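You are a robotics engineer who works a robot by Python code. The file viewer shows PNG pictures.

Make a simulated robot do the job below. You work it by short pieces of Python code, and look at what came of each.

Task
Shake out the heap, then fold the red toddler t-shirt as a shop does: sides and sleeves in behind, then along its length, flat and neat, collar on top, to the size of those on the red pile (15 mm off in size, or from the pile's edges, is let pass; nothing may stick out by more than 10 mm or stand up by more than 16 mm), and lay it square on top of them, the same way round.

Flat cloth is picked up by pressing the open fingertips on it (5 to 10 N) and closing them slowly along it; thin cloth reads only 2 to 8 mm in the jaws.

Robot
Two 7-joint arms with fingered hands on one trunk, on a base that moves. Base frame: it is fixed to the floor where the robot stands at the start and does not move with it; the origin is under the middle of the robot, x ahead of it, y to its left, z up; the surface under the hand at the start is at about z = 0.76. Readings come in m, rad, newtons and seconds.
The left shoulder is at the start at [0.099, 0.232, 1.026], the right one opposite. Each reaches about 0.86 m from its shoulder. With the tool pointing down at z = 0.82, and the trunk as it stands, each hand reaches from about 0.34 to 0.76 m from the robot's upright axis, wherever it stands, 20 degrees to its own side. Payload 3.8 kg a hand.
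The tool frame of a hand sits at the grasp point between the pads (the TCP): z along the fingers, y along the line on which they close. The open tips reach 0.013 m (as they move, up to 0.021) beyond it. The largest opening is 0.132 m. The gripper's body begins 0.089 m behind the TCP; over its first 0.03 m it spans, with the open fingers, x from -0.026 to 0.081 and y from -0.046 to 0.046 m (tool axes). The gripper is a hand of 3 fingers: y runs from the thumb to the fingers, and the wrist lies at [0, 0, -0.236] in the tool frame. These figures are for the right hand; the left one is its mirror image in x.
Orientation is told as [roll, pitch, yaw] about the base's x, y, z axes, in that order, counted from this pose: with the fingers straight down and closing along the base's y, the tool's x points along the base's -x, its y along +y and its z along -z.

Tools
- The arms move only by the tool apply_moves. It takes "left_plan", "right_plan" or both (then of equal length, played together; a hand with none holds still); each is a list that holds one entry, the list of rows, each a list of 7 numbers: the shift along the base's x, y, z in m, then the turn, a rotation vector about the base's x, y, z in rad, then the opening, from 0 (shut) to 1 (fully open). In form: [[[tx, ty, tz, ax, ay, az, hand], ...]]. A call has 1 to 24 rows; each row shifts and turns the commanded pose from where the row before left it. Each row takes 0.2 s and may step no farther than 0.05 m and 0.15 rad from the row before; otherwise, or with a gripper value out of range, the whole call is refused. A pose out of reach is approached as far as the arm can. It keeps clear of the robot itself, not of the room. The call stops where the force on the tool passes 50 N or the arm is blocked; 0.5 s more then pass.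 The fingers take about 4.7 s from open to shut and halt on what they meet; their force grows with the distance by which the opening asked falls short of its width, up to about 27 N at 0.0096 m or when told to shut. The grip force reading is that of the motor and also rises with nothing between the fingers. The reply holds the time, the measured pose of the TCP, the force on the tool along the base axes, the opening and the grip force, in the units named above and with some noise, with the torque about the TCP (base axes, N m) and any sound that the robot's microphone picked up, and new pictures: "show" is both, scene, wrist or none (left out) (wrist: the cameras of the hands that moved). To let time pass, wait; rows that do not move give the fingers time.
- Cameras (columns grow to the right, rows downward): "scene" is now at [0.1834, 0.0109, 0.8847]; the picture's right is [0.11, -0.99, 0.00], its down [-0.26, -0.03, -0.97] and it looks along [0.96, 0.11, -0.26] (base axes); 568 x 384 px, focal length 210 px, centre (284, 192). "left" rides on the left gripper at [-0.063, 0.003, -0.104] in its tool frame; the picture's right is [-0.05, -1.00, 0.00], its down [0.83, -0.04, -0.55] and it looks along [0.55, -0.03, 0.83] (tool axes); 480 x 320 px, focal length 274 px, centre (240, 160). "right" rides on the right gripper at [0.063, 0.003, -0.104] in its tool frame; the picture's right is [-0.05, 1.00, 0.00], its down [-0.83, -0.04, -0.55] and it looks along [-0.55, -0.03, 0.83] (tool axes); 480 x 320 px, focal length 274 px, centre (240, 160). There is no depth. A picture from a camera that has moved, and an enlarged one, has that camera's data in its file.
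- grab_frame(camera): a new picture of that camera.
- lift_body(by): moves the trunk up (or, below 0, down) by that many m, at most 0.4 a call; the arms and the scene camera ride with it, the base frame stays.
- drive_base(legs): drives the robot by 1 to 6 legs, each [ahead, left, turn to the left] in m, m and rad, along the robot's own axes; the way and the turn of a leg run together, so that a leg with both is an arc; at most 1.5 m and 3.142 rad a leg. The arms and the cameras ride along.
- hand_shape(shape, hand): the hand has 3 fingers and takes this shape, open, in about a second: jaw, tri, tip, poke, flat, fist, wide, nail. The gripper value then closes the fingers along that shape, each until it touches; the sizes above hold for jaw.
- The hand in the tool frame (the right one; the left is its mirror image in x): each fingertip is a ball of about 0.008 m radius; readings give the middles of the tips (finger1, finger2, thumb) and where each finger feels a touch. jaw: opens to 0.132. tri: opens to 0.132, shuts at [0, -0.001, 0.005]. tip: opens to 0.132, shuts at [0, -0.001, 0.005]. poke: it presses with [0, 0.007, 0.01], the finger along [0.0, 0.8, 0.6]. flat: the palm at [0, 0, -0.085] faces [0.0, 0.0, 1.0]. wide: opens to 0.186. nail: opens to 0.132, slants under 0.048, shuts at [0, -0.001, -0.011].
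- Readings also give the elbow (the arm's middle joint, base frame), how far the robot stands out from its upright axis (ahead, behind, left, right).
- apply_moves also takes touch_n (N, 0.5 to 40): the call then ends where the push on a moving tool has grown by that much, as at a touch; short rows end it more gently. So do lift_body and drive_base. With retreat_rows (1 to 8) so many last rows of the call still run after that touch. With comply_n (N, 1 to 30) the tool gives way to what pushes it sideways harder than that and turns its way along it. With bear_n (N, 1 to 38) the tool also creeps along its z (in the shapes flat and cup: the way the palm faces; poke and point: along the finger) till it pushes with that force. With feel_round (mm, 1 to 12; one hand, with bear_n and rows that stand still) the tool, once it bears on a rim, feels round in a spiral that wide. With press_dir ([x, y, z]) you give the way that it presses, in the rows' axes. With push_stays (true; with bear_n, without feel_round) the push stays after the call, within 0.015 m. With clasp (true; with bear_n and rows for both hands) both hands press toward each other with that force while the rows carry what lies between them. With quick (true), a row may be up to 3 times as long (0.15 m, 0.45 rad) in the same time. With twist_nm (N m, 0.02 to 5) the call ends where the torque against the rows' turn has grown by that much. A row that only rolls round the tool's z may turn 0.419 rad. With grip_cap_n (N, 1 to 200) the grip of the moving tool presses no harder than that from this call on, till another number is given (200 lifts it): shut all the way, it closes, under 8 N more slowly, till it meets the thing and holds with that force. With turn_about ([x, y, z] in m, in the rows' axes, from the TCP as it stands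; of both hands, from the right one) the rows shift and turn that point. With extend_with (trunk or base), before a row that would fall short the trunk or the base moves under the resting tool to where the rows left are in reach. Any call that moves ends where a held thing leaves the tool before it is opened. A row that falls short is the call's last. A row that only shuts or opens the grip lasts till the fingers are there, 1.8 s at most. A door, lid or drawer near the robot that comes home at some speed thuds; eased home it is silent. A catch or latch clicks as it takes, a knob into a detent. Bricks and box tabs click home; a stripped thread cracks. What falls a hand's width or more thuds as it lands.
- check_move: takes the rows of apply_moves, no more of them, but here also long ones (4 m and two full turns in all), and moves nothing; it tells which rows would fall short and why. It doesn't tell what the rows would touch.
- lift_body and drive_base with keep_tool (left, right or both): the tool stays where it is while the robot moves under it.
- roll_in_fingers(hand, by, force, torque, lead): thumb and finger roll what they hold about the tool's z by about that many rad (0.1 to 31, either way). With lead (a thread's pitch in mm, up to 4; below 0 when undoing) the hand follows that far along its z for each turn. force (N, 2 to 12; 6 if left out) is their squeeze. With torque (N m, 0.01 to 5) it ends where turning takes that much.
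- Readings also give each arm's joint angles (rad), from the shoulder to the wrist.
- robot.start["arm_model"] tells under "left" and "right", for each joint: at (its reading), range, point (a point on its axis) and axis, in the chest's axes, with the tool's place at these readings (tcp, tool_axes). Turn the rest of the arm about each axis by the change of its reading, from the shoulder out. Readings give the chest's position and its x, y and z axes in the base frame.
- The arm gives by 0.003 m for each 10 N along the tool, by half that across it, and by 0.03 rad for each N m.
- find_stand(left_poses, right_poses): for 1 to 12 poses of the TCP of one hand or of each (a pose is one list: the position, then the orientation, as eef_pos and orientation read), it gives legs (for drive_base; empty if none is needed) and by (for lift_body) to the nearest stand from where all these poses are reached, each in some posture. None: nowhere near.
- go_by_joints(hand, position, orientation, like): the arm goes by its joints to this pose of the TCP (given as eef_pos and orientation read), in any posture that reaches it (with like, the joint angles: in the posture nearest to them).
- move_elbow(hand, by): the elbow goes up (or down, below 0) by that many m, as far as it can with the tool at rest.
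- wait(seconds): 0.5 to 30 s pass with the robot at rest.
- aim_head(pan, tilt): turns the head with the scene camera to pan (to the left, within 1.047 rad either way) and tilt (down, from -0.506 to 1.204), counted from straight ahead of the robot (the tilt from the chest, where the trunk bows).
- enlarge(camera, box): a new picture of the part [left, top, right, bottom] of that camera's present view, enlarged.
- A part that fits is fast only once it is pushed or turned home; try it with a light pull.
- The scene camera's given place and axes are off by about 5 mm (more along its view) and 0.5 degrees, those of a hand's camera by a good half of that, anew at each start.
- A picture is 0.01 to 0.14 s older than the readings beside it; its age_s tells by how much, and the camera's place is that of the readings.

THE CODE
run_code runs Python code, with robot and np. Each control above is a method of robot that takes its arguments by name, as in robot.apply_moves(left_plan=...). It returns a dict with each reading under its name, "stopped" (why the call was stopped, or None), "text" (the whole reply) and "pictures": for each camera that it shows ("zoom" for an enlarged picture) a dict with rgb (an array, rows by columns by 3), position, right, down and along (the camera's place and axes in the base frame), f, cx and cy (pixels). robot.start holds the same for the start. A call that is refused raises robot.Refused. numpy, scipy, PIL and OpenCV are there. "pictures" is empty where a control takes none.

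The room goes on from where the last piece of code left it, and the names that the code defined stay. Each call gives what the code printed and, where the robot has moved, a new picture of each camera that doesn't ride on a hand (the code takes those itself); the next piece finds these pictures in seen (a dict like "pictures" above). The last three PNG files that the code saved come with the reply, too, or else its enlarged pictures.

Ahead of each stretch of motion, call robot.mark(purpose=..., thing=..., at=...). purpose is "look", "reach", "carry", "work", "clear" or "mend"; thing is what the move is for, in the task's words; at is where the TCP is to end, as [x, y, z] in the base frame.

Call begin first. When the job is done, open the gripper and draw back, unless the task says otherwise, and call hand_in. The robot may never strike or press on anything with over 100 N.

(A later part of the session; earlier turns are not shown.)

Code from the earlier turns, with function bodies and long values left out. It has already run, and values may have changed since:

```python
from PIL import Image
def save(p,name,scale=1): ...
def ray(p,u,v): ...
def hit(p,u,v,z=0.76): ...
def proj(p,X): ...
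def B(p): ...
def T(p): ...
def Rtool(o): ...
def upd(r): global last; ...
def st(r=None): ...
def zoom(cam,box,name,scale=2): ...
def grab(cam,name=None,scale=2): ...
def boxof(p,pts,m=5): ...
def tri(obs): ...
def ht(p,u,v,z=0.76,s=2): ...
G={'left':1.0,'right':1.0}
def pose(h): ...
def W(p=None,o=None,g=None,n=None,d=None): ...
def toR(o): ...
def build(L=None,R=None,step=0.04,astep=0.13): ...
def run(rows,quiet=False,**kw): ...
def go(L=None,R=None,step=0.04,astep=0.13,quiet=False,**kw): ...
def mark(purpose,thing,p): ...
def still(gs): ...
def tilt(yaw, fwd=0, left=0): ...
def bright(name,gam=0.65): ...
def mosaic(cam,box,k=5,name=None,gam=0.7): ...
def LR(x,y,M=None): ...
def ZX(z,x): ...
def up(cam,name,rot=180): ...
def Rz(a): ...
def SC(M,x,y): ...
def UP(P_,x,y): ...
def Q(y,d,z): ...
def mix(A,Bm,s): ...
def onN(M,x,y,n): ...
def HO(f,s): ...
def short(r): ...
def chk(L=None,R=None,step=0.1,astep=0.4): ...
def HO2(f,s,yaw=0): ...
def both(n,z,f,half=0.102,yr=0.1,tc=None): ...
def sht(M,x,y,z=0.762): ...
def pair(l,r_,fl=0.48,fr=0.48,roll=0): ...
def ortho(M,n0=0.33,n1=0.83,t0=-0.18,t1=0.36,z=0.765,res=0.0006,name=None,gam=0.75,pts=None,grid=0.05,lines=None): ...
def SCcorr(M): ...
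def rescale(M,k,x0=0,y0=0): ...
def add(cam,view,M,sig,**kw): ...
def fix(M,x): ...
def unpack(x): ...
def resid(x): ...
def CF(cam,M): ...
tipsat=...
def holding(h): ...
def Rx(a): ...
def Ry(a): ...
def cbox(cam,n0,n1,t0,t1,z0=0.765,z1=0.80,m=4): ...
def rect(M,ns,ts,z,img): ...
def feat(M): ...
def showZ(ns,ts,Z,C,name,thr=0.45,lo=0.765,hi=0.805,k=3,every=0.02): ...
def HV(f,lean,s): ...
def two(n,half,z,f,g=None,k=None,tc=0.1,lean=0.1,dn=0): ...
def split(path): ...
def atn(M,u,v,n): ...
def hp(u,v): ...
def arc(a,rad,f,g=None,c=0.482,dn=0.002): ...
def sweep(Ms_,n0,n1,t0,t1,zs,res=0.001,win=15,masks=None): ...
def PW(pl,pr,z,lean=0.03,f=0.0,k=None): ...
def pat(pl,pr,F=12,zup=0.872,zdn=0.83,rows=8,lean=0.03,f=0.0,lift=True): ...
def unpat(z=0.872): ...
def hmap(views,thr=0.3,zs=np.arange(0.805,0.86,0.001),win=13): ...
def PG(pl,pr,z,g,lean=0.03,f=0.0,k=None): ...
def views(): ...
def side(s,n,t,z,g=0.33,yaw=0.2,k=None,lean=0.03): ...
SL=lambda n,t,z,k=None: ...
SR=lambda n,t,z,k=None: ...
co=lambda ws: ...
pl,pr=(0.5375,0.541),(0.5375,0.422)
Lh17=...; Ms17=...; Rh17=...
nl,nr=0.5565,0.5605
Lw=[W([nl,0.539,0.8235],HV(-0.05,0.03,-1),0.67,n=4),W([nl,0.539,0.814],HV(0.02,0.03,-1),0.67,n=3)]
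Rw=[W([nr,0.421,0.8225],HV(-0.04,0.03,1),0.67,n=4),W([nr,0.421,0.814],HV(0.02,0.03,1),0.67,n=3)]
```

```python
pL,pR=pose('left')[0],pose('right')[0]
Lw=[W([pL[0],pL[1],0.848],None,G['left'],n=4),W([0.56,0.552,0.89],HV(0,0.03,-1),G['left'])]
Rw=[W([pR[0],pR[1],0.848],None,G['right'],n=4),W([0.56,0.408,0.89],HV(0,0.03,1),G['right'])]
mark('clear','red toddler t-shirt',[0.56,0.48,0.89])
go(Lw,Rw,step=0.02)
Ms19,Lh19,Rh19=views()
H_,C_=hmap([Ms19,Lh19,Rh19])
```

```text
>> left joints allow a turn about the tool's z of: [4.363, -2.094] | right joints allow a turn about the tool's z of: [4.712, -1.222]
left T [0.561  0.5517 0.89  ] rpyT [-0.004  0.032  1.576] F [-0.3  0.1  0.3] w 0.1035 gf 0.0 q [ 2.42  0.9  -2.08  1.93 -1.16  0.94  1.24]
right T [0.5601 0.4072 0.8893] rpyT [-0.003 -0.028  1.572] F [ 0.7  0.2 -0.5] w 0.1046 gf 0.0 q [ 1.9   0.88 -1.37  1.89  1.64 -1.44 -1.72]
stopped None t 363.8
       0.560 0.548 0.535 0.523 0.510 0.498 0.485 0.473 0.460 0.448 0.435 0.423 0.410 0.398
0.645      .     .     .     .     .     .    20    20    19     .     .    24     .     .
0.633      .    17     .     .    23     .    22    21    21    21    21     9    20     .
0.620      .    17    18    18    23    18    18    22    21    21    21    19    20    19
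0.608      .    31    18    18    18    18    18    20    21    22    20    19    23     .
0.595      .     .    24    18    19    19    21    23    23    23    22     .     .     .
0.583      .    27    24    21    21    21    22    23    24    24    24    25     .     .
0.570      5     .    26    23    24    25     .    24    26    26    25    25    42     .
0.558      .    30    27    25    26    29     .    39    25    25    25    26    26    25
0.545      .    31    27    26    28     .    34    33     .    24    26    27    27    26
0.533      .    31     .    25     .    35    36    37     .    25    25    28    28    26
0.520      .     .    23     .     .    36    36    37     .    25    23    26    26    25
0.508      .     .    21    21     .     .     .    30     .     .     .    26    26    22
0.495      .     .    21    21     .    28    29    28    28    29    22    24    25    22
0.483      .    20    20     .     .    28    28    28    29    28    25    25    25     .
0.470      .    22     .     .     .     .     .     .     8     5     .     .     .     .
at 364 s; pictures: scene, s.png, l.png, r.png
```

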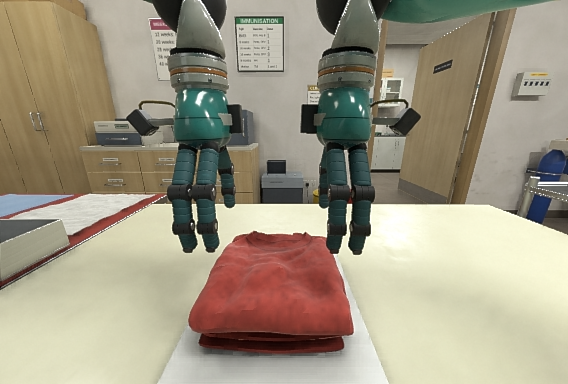

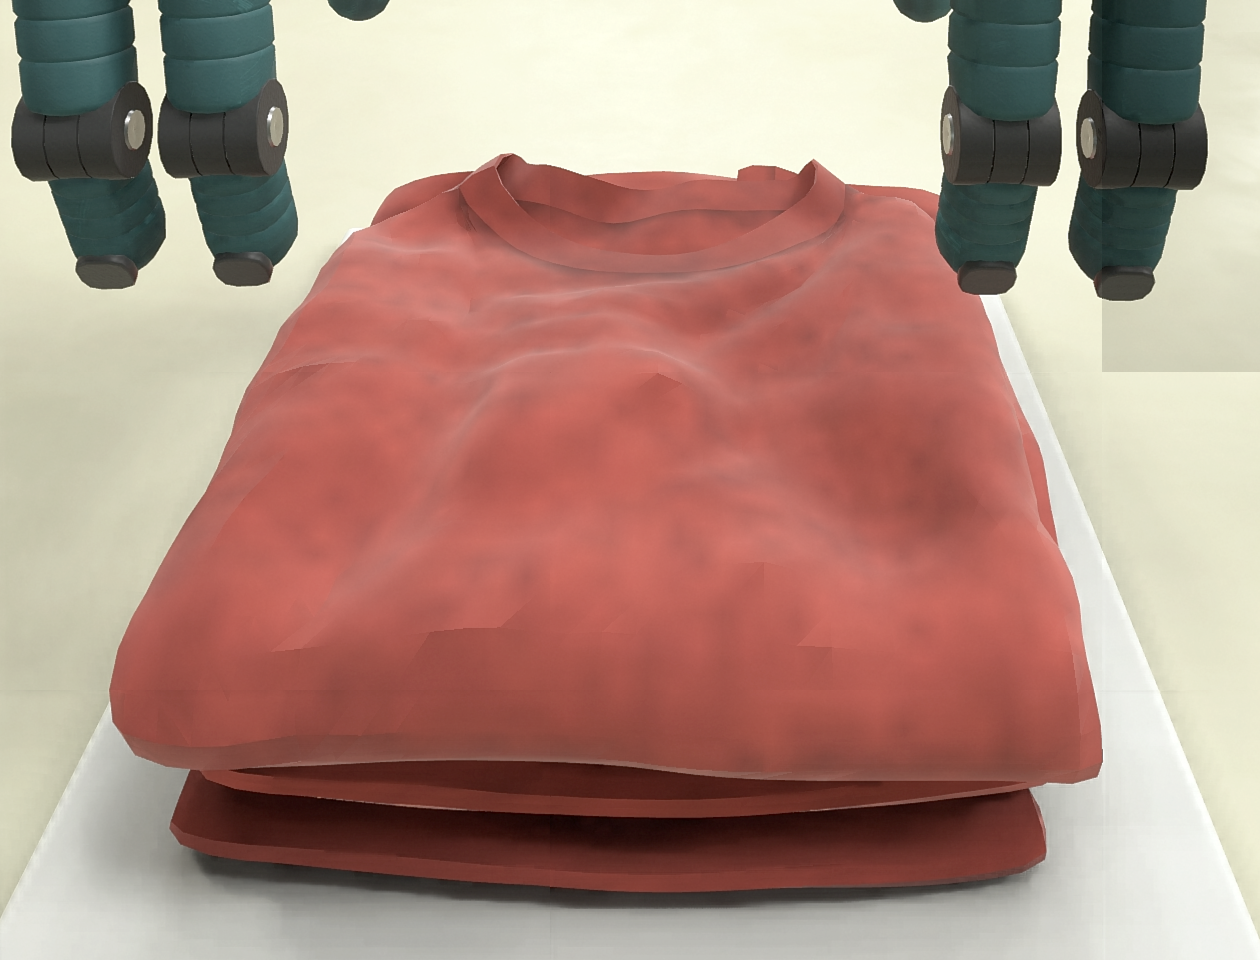

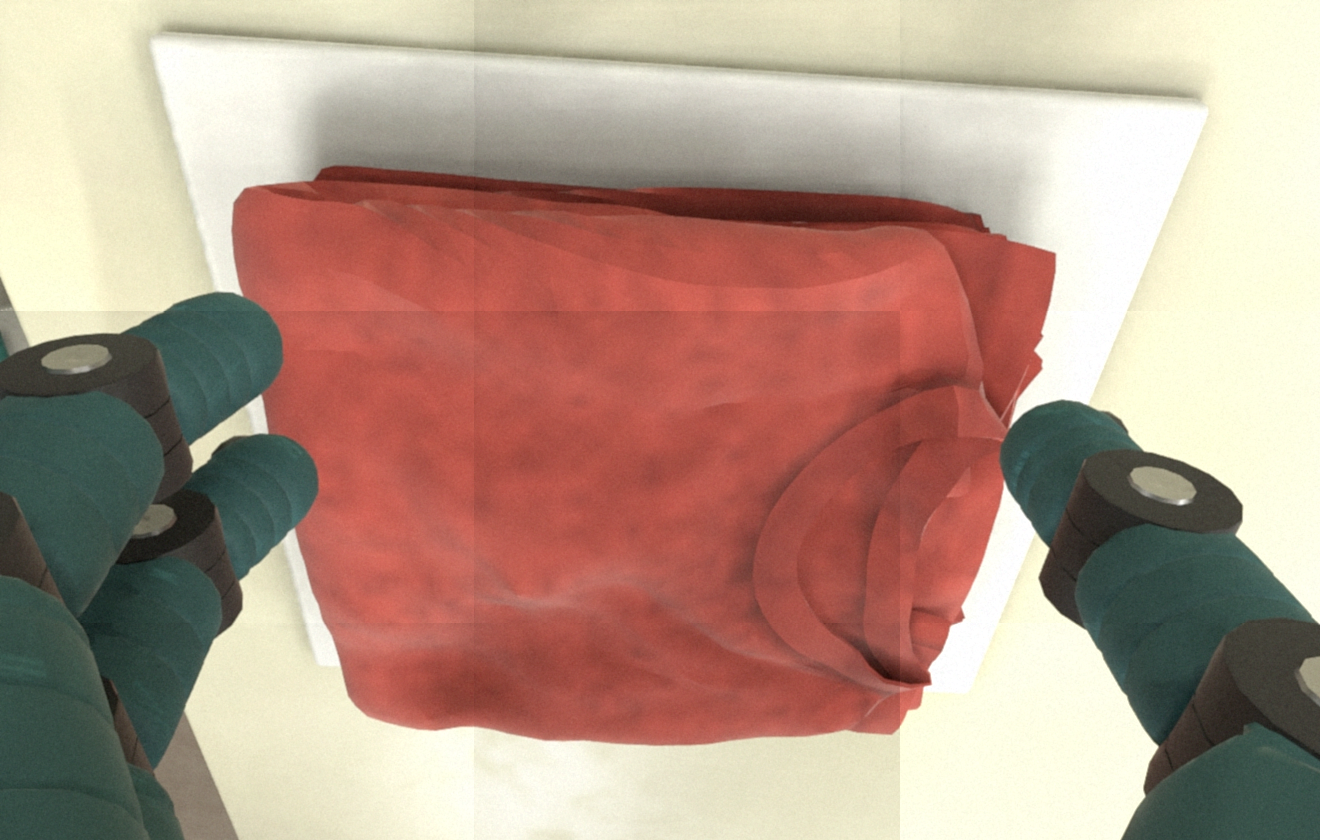

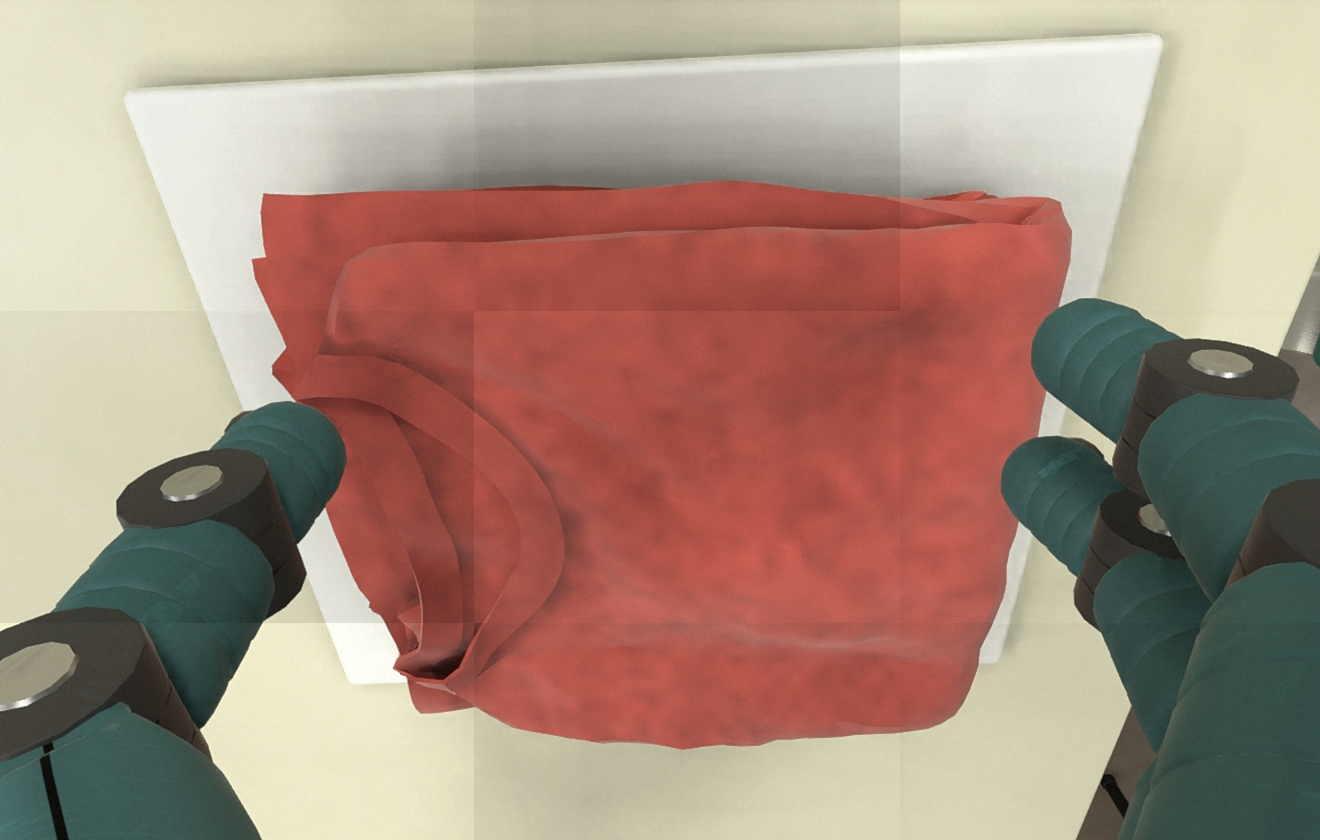

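```python
print('neckL',tri([(Ms19,509,154),(Rh19,393,669)]))
print('neckR',tri([(Ms19,814,159),(Lh19,931,685)]))
print('hemL',tri([(Lh19,1055,254),(Rh19,421,713)]),'hemR',tri([(Lh19,893,734),(Rh19,264,194)]))
print('foldL',tri([(Ms19,112,715),(Lh19,244,189)]),'foldR',tri([(Ms19,1101,770),(Rh19,1058,201)]))
print('hem line',[T(hit(Lh19,u,v,0.808))[:2].round(4) for u,v in[(1043,335),(1003,490),(970,590)]],[T(hit(Rh19,u,v,0.808))[:2].round(4) for u,v in[(252,260),(287,347),(345,550)]])
print('shoulders',[T(hit(Lh19,u,v,0.816))[:2].round(4) for u,v in[(940,243),(965,300),(981,380)]],[T(hit(Rh19,u,v,0.816))[:2].round(4) for u,v in[(347,262),(328,330)]])
print('fold line',[T(hit(Lh19,u,v,0.812))[:2].round(4) for u,v in[(233,240),(268,430),(310,570)]],[T(hit(Rh19,u,v,0.812))[:2].round(4) for u,v in[(1071,245),(1040,430),(1005,580)]])
print('L edge',[T(hit(Lh19,u,v,0.803))[:2].round(4) for u,v in[(350,182),(520,198),(640,207),(800,224)]],'R edge',[T(hit(Rh19,u,v,0.804))[:2].round(4) for u,v in[(400,191),(600,188),(740,181),(880,197)]])
print('R top edge',[T(hit(Rh19,u,v,0.817))[:2].round(4) for u,v in[(400,243),(520,240),(740,227),(900,226)]])
a=ortho(Ms19,0.44,0.70,0.36,0.60,z=0.822,res=0.0005,grid=0.02);b=ortho(Lh19,0.44,0.70,0.36,0.60,z=0.812,res=0.0005,grid=0.02);c=ortho(Rh19,0.44,0.70,0.36,0.60,z=0.812,res=0.0005,grid=0.02)
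Image.fromarray(np.hstack([b,a,c])).save('o.png')
Zl=CF('left',mosaic('left',[260,90,380,250],6,None,gam=0.8));Zr=CF('right',mosaic('right',[95,90,215,250],6,None,gam=0.8))
Image.fromarray(np.hstack([Zl['rgb'],Zr['rgb']])).save('z.png')
```

```text
neckL (array([0.6459, 0.5208, 0.8257]), array([0.0009, 0.0009]))
neckR (array([0.6472, 0.4304, 0.8248]), array([0.0003, 0.0003]))
hemL (array([0.6485, 0.5577, 0.8104]), array([0.0005, 0.0005])) hemR (array([0.6476, 0.3878, 0.8097]), array([0.0011, 0.0011]))
foldL (array([0.4707, 0.5632, 0.813 ]), array([0.0002, 0.0002])) foldR (array([0.4717, 0.3982, 0.8024]), array([0.0013, 0.0013]))
hem line [array([0.653 , 0.5371]), array([0.657 , 0.4908]), array([0.658 , 0.4536])] [array([0.6548, 0.4026]), array([0.6536, 0.4244]), array([0.6568, 0.4887])]
shoulders [array([0.6195, 0.5608]), array([0.6284, 0.5482]), array([0.6376, 0.5283])] [array([0.63  , 0.4012]), array([0.6387, 0.4169])]
fold line [array([0.4651, 0.5517]), array([0.4619, 0.5023]), array([0.4635, 0.4548])] [array([0.4716, 0.4062]), array([0.468 , 0.4541]), array([0.467, 0.505])]
L edge [array([0.4897, 0.5631]), array([0.5273, 0.5616]), array([0.5543, 0.561 ]), array([0.5911, 0.5591])] R edge [array([0.6189, 0.39  ]), array([0.5745, 0.3914]), array([0.5437, 0.3913]), array([0.5126, 0.3962])]
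R top edge [array([0.6171, 0.3973]), array([0.5914, 0.3978]), array([0.5446, 0.3972]), array([0.5109, 0.3985])]
at 364 s; pictures: o.png, z.png
```

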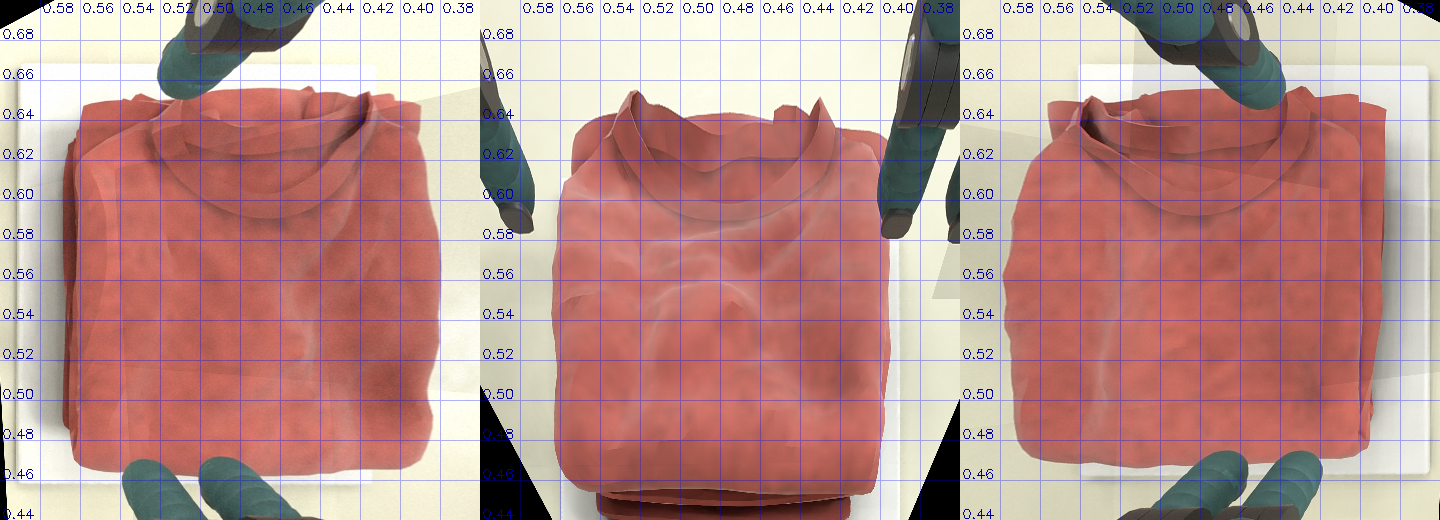

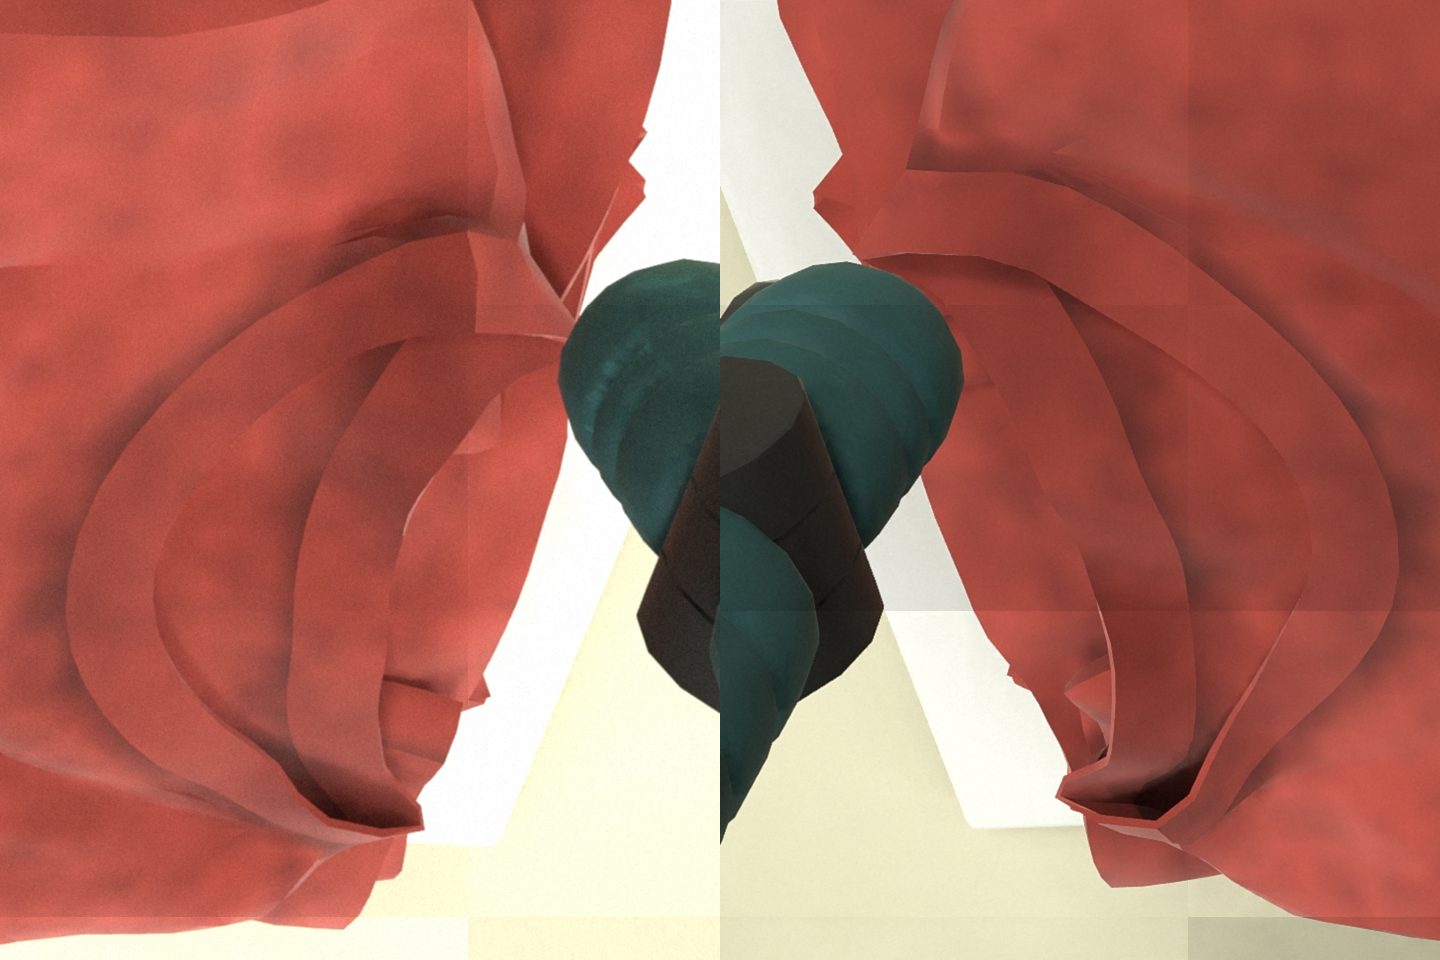

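```python
g=0.2;Rv=HV(0.03,0.03,1)
Rw=[W([0.531,0.505,0.86],Rv,g,n=13),W([0.531,0.513,0.829],Rv,g,n=4),W([0.533,0.42,0.8285],Rv,g,n=12),W([0.54,0.405,0.845],Rv,0.4,n=2),W([0.56,0.385,0.90],HV(0,0.03,1),1.0,n=12)]
Lw=[W([0.56,0.625,0.91],HV(0,0.03,-1),1.0,n=13),W(None,None,1.0,n=4),W(None,None,1.0,n=12),W(None,None,1.0,n=2),W(None,None,1.0,n=12)]
if chk(co(Lw),co(Rw)):
    mark('work','red toddler t-shirt',[0.533,0.42,0.8285])
    go(Lw[:3],Rw[:3],step=0.02)
    mark('clear','red toddler t-shirt',[0.56,0.385,0.90])
    go(None,Rw[3:],step=0.02)
    Ms20,Lh20,Rh20=views()
    H_,C_=hmap([Ms20,Lh20,Rh20])
```

```text
['every row is in reach']
  >> left joints allow a turn about the tool's z of: [4.189, -2.094] | right joints allow a turn about the tool's z of: [4.538, -1.396]
left T [0.5592 0.6262 0.9094] rpyT [0.002 0.026 1.571] F [-0.3  0.   0.4] w 0.1319 gf 0.2 q [ 2.46  1.11 -2.15  2.   -1.17  1.    1.09]
right T [0.5324 0.4209 0.8286] rpyT [-0.026 -0.032  1.572] F [ 0.7  0.6 -0.1] w 0.0262 gf 0.0 q [ 1.83  0.82 -1.46  1.97  1.48 -1.34 -1.58]
stopped None t 370.4
  >> right joints allow a turn about the tool's z of: [4.712, -1.222]
left T [0.5592 0.6261 0.9094] rpyT [0.002 0.026 1.571] F [-0.2  0.1  0.3] w 0.1319 gf 0.1 q [ 2.47  1.11 -2.15  2.   -1.17  1.    1.09]
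right T [0.5601 0.3845 0.8998] rpyT [ 0.    -0.031  1.573] F [ 0.5  0.3 -0.4] w 0.1306 gf 0.1 q [ 1.91  0.96 -1.38  1.93  1.67 -1.44 -1.75]
stopped None t 373.7
       0.560 0.548 0.535 0.523 0.510 0.498 0.485 0.473 0.460 0.448 0.435 0.423 0.410 0.398
0.645      .     .     .     .     .     .     .     .     .     .     .     .     .     .
0.633      .     .    26    26     .    22     .     .    29     .     .     .     .    29
0.620      .    25    25     .     .     .     .     .    50    50    48    49     .    28
0.608      .     .    21    21     .    18     .     .     .    50    49    47    51    51
0.595      .     .     .     .    32    18     .     .    54    51    49    47    45    44
0.583      .     .     .    54     .     .    59    47    52    51    50    46    44     .
0.570      .     .     .     .     .     .     .     5    49     .     .    47    40    49
0.558      .     .     .     .     .     .    16     .     .     .     .    40    40    41
0.545      .     .     .     9     .     .     .    15     .     .    42    39    41    44
0.533      .    27     9     8     .     .     .    57    53    43    42    38    42    46
0.520      .     .    21     .     .    20     .    36    35    34     .     .     .    27
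0.508      .     .     .     .    19    17     7     .     .    31    30     .     .     .
0.495      .     .     .     .     .    19     .    12     .     .     5     .     .     .
0.483      .     .     .     .     .     .     .     .     7     6     5     .     .     5
0.470      .     .     .     .     .     .     .     .     .     .     .     .     .     .
at 374 s; pictures: scene, s.png, l.png, r.png
```

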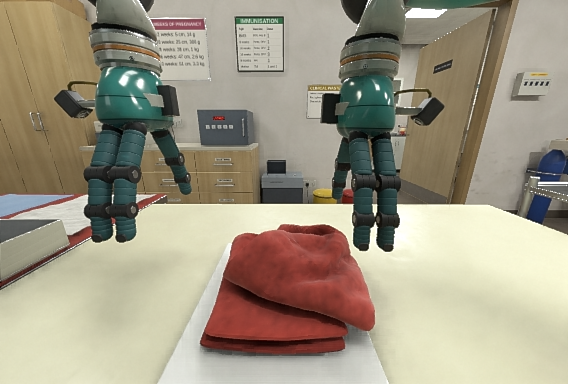

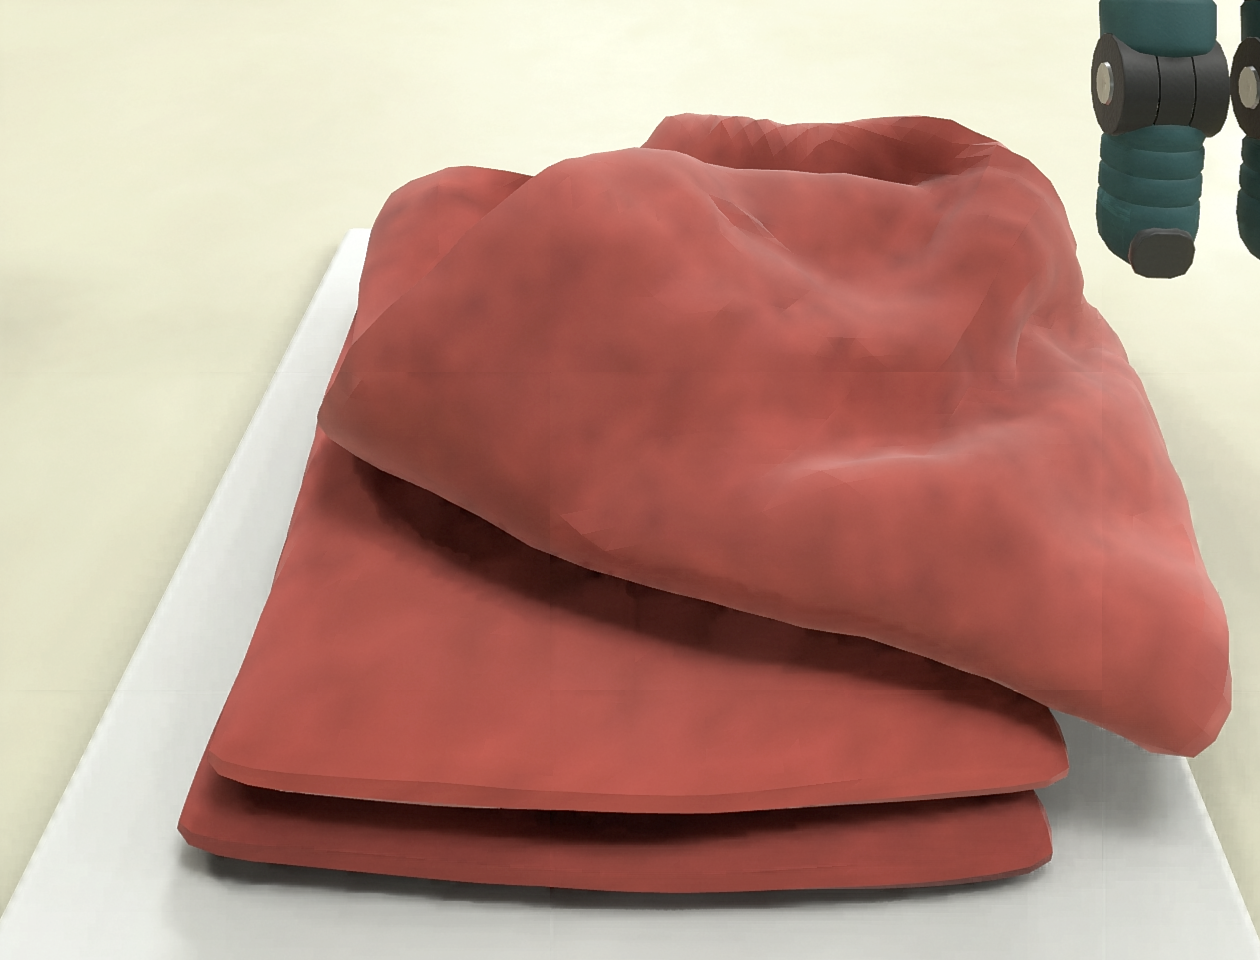

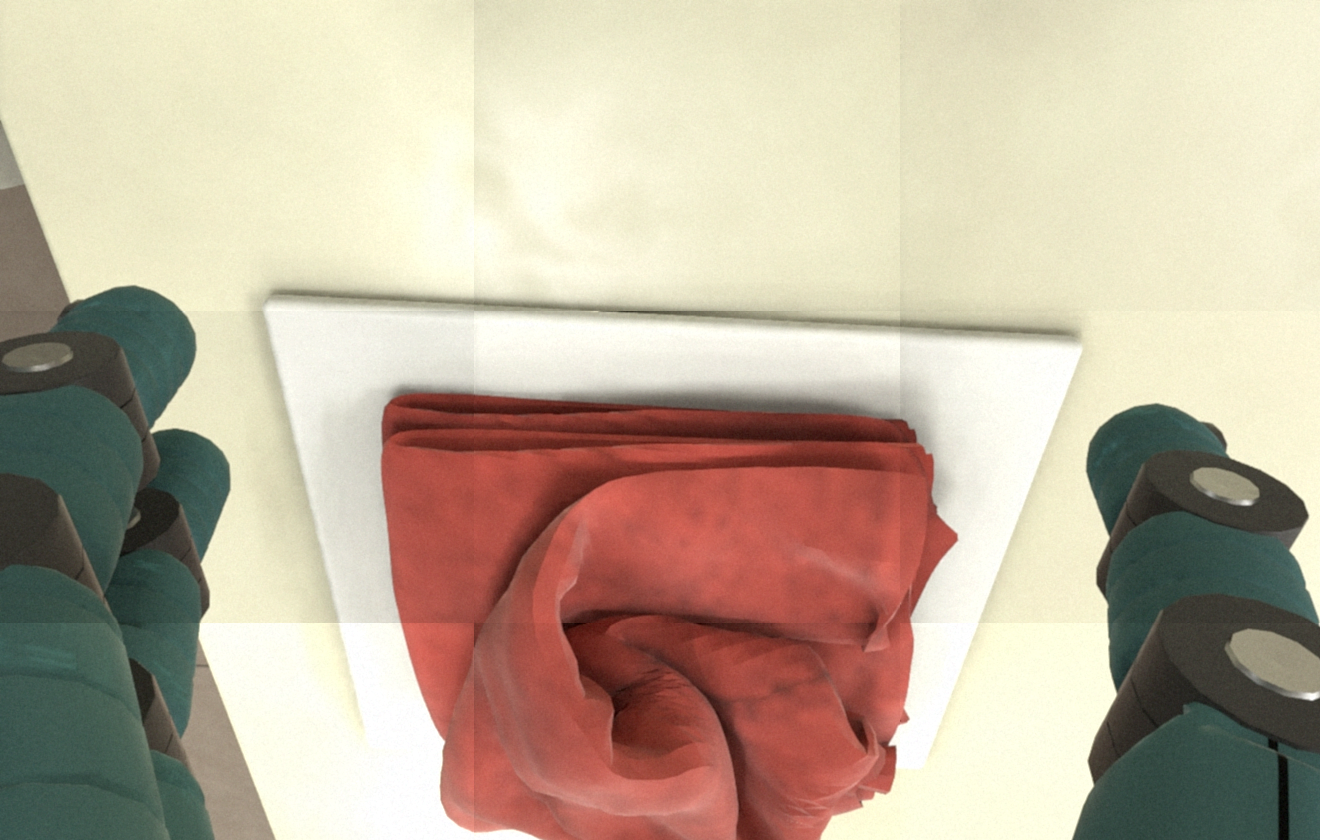

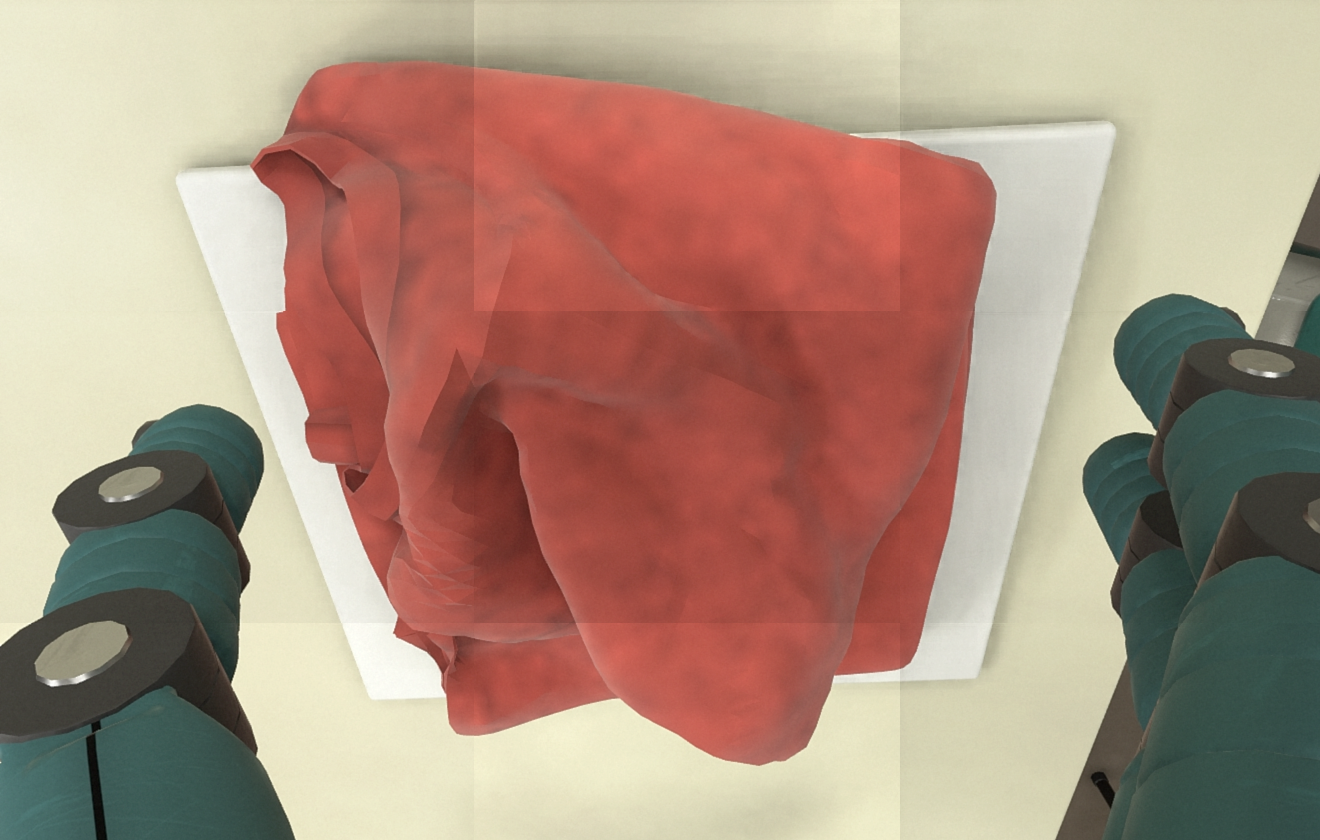

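```python
st()
Ms20=CF('scene',mosaic('scene',[190,205,390,365],6,'s.png',gam=0.75))
Lh20=CF('left',mosaic('left',[130,110,360,320],6,'l.png',gam=0.75));Rh20=CF('right',mosaic('right',[90,10,370,270],5,'r.png',gam=0.75))
```

```text
left T [0.5592 0.6261 0.9094] rpyT [0.002 0.026 1.571] F [-0.2  0.1  0.3] w 0.1319 gf 0.1 q [ 2.47  1.11 -2.15  2.   -1.17  1.    1.09]
right T [0.5601 0.3845 0.8998] rpyT [ 0.    -0.031  1.573] F [ 0.5  0.3 -0.4] w 0.1306 gf 0.1 q [ 1.91  0.96 -1.38  1.93  1.67 -1.44 -1.75]
stopped None t 373.7
at 374 s; pictures: s.png, l.png, r.png
```

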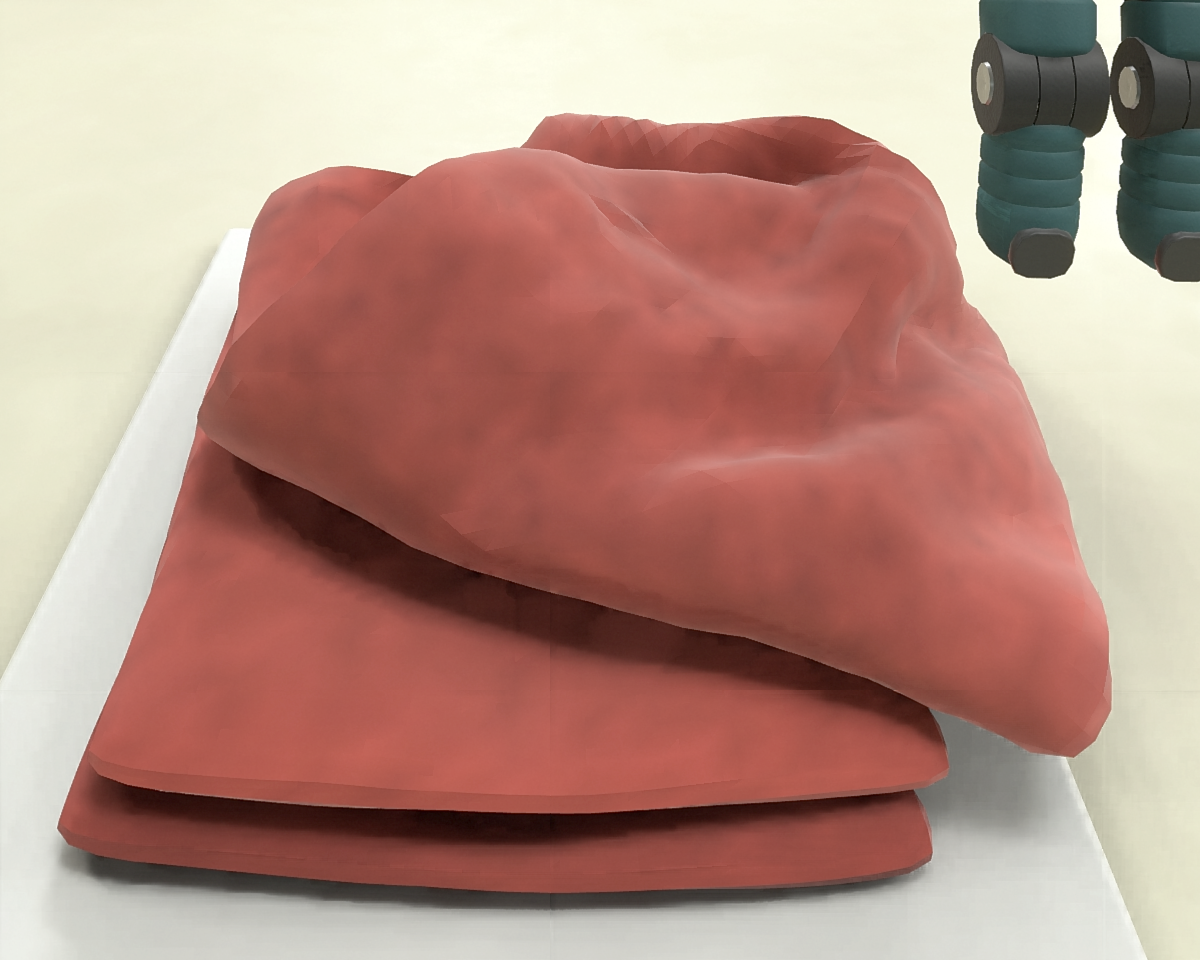

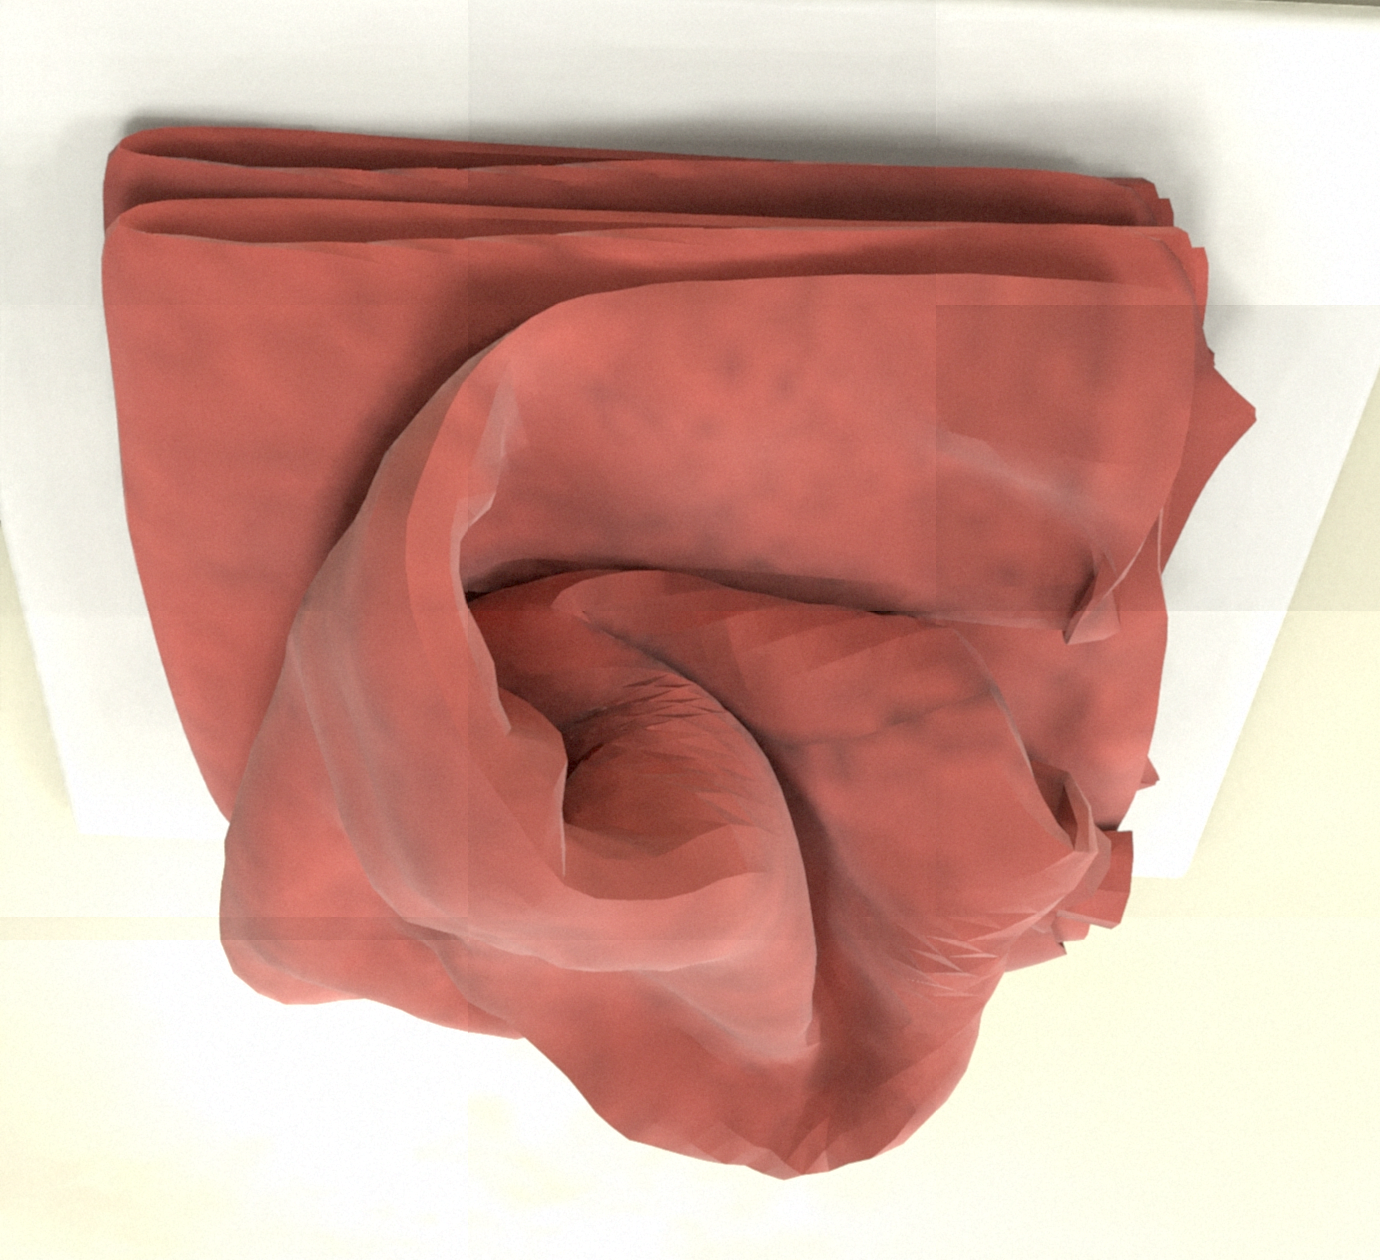

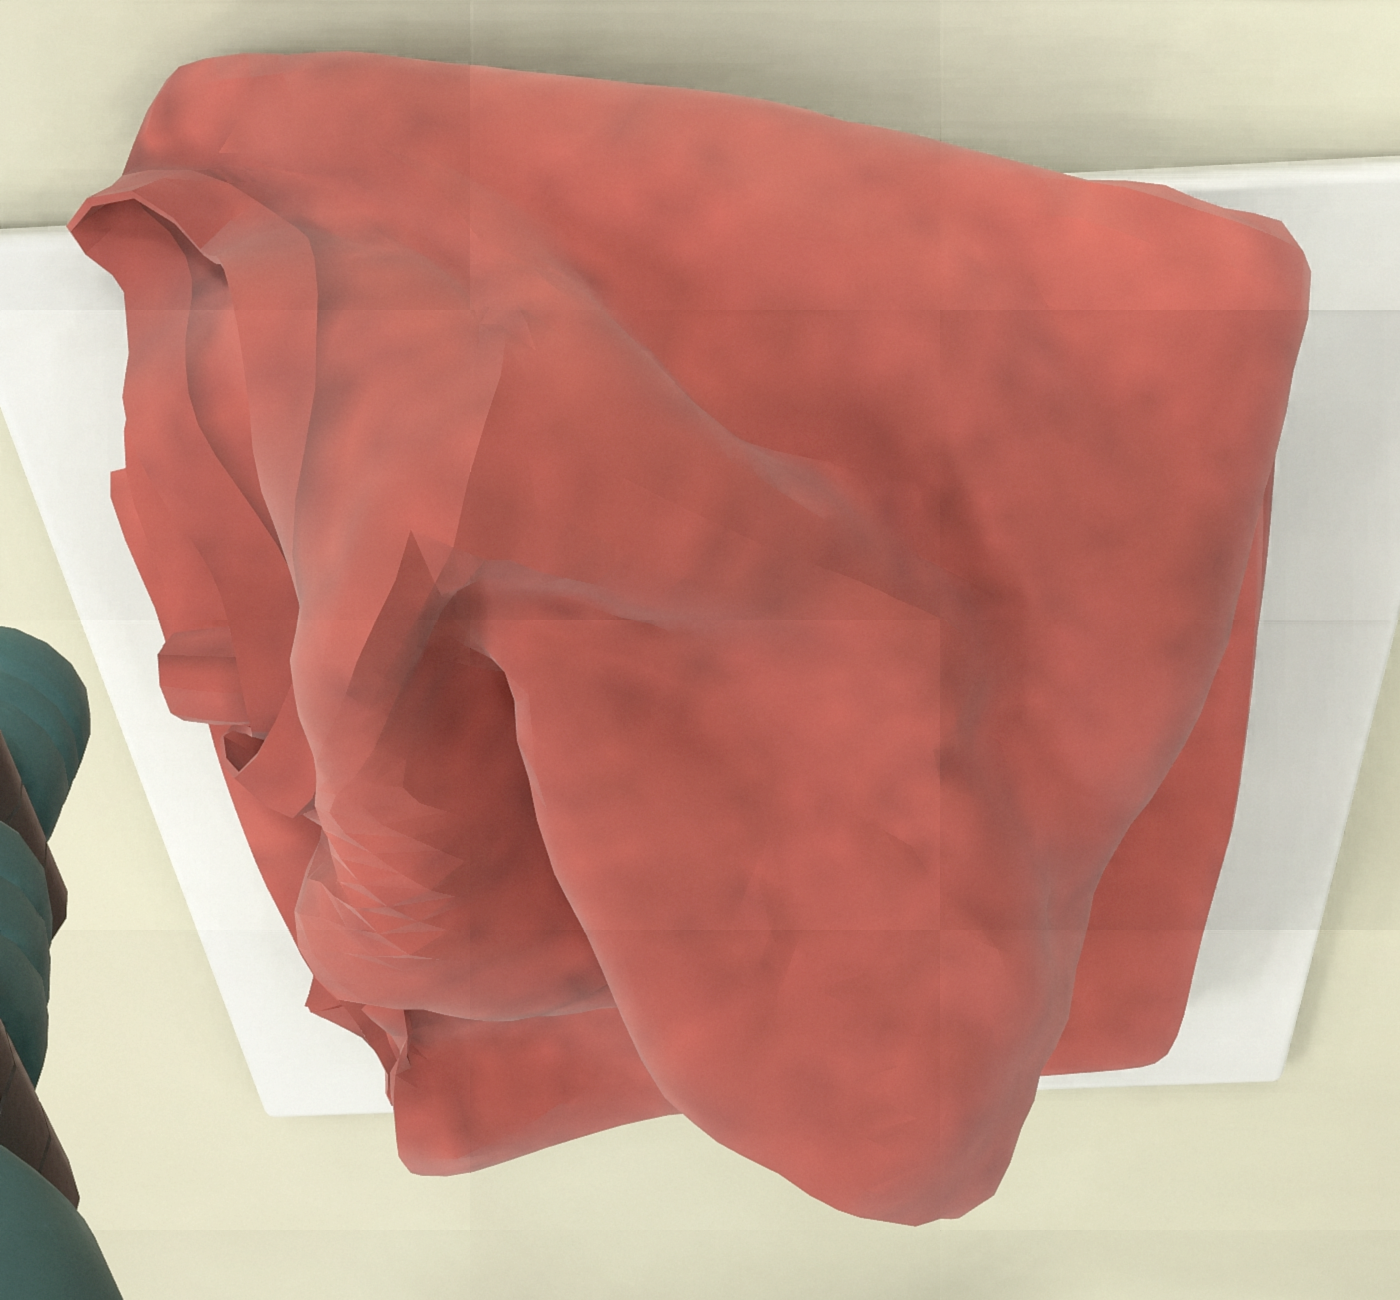

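```python
print('cams',T(Lh20['position']).round(3),T(Rh20['position']).round(3))
print('neckL',tri([(Lh20,1090,850),(Rh20,238,771)]))
print('flapR corner',tri([(Lh20,1132,832),(Rh20,175,716)]),tri([(Lh20,1118,925),(Rh20,158,657)]))
print('flapL corner',tri([(Lh20,1066,642),(Rh20,400,1012)]))
print('hemL corner',tri([(Lh20,1193,297),(Rh20,402,1165)]))
for z in(0.815,0.825,0.835): print(z,'shL',[T(hit(Lh20,u,v,z)).round(4) for u,v in[(950,630),(995,690),(1030,770),(1070,835),(750,590),(590,575)]])
for z in(0.79,0.805,0.82,0.835): print(z,'shR',[T(hit(Rh20,u,v,z)).round(4) for u,v in[(180,66),(125,170),(68,226),(450,60),(1290,230),(112,472)]])
print('foldR',tri([(Ms20,1090,750),(Rh20,1290,232)]),'foldL',tri([(Ms20,200,420),(Lh20,500,340)]))
H_,C_=sweep([Lh20,Rh20,Ms20],0.45,0.68,0.32,0.575,np.arange(0.78,0.88,0.001),win=11)
tt=np.arange(0.56,0.33,-0.0125)
print('      ',' '.join('%5.3f'%t for t in tt))
for n in np.arange(0.66,0.47,-0.0125):
    i=int((0.68-n)/0.001)
    print('%.3f '%n,' '.join(('%5d'%round((H_[i,int((0.575-t)/0.001)]-0.8)*1000) if C_[i,int((0.575-t)/0.001)]>0.35 else '    .') for t in tt))
```

```text
cams [0.555 0.692 1.01 ] [0.559 0.317 1.   ]
neckL (array([0.6457, 0.4426, 0.8232]), array([0.0012, 0.0012]))
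flapR corner (array([0.6568, 0.437 , 0.8148]), array([0.0015, 0.0015])) (array([0.6538, 0.4214, 0.8232]), array([0.0003, 0.0003]))
flapL corner (array([0.6303, 0.4973, 0.8242]), array([0.0009, 0.0009]))
hemL corner (array([0.6424, 0.5563, 0.8112]), array([0.0027, 0.0027]))
0.815 shL [array([0.613 , 0.4898, 0.815 ]), array([0.623 , 0.4755, 0.815 ]), array([0.6329, 0.4548, 0.815 ]), array([0.6436, 0.4367, 0.815 ]), array([0.5786, 0.4975, 0.815 ]), array([0.5521, 0.4995, 0.815 ])]
0.825 shL [array([0.6101, 0.5002, 0.825 ]), array([0.6196, 0.4866, 0.825 ]), array([0.6289, 0.4669, 0.825 ]), array([0.6391, 0.4498, 0.825 ]), array([0.5774, 0.5074, 0.825 ]), array([0.5523, 0.5094, 0.825 ])]
0.835 shL [array([0.6071, 0.5105, 0.835 ]), array([0.6161, 0.4977, 0.835 ]), array([0.6249, 0.4791, 0.835 ]), array([0.6346, 0.4628, 0.835 ]), array([0.5762, 0.5174, 0.835 ]), array([0.5524, 0.5192, 0.835 ])]
0.79 shR [array([0.6395, 0.346 , 0.79  ]), array([0.6514, 0.3591, 0.79  ]), array([0.6623, 0.3664, 0.79  ]), array([0.6018, 0.347 , 0.79  ]), array([0.4814, 0.3755, 0.79  ]), array([0.6681, 0.4053, 0.79  ])]
0.805 shR [array([0.6337, 0.3439, 0.805 ]), array([0.6448, 0.3561, 0.805 ]), array([0.6549, 0.3629, 0.805 ]), array([0.5988, 0.3449, 0.805 ]), array([0.4869, 0.3713, 0.805 ]), array([0.6603, 0.399 , 0.805 ])]
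0.82 shR [array([0.628 , 0.3418, 0.82  ]), array([0.6381, 0.353 , 0.82  ]), array([0.6475, 0.3593, 0.82  ]), array([0.5957, 0.3427, 0.82  ]), array([0.4924, 0.3671, 0.82  ]), array([0.6525, 0.3926, 0.82  ])]
0.835 shR [array([0.6222, 0.3397, 0.835 ]), array([0.6315, 0.35  , 0.835 ]), array([0.6401, 0.3558, 0.835 ]), array([0.5926, 0.3405, 0.835 ]), array([0.4979, 0.3629, 0.835 ]), array([0.6447, 0.3863, 0.835 ])]
foldR (array([0.4824, 0.3741, 0.7939]), array([0.0006, 0.0006])) foldL (array([0.5383, 0.5478, 0.8174]), array([0.0008, 0.0008]))
       0.560 0.548 0.535 0.523 0.510 0.498 0.485 0.473 0.460 0.448 0.435 0.423 0.410 0.398 0.385 0.373 0.360 0.348 0.335
0.660      .     .     .     .     .     .     .     .     .     .     .     .     .     .     .     .     .     .     .
0.648      .     .     .     .     .     .     .     .    20     .     .    -5     .     .     .     6     6     .     .
0.635      .     .    26    26     .    21     .     .     .     .    -7     .    28    30    33     .     .    -7     .
0.623      .    25    25    21     .    22     .     .     .    50    47    48     .     .     .    30     .     .     .
0.610      .     .    34    21     .     .     .     .     .    50    60    50    51    50     .     .     .     .     .
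0.598      .     .     .     .    32    18     .     .    55    51    49    47    44    46     .     .    38   -19     .
0.585      .     .     .    34    32     .     .     .     .    51    49    46    44     .     .     .   -14    30     .
0.573      .     .     .     .     .     .    44     4     .    66     .    48     .    49    49     .     .     .     .
0.560      .     .     .    62     .    18    69     4    78    78     .    31    65    47     .    32     .     .     .
0.548      .     .   -16    64     .     .    69    67    -7    75    -1    39    41    42     .     .     .     .     .
0.535     25    27     9     .   -17     .     .    14    53     .    42    39    36    46     .    19    -9     .     .
0.523      .    28    21     .    77    19     .    35    35     .     .     .    28   -20    27     .   -17     .     .
0.510      .     .     0    21    18     .    75     .     .    30    30     .     .    52    -5    19     .     .     .
0.498      .     .     0     0     .     .    10     9     9     9     3     .     .     .     .    14     .     .     .
0.485      .    -2     0    -1    -3     .     .     .     6     5     3     1     1     1   -19     .     .     .     .
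0.473      .     .     .     .    -4     .    -2    -3    -6    -6    -6     .     .     .     .     .     .     .     .
at 374 s; pictures: none, as the robot has not moved
```

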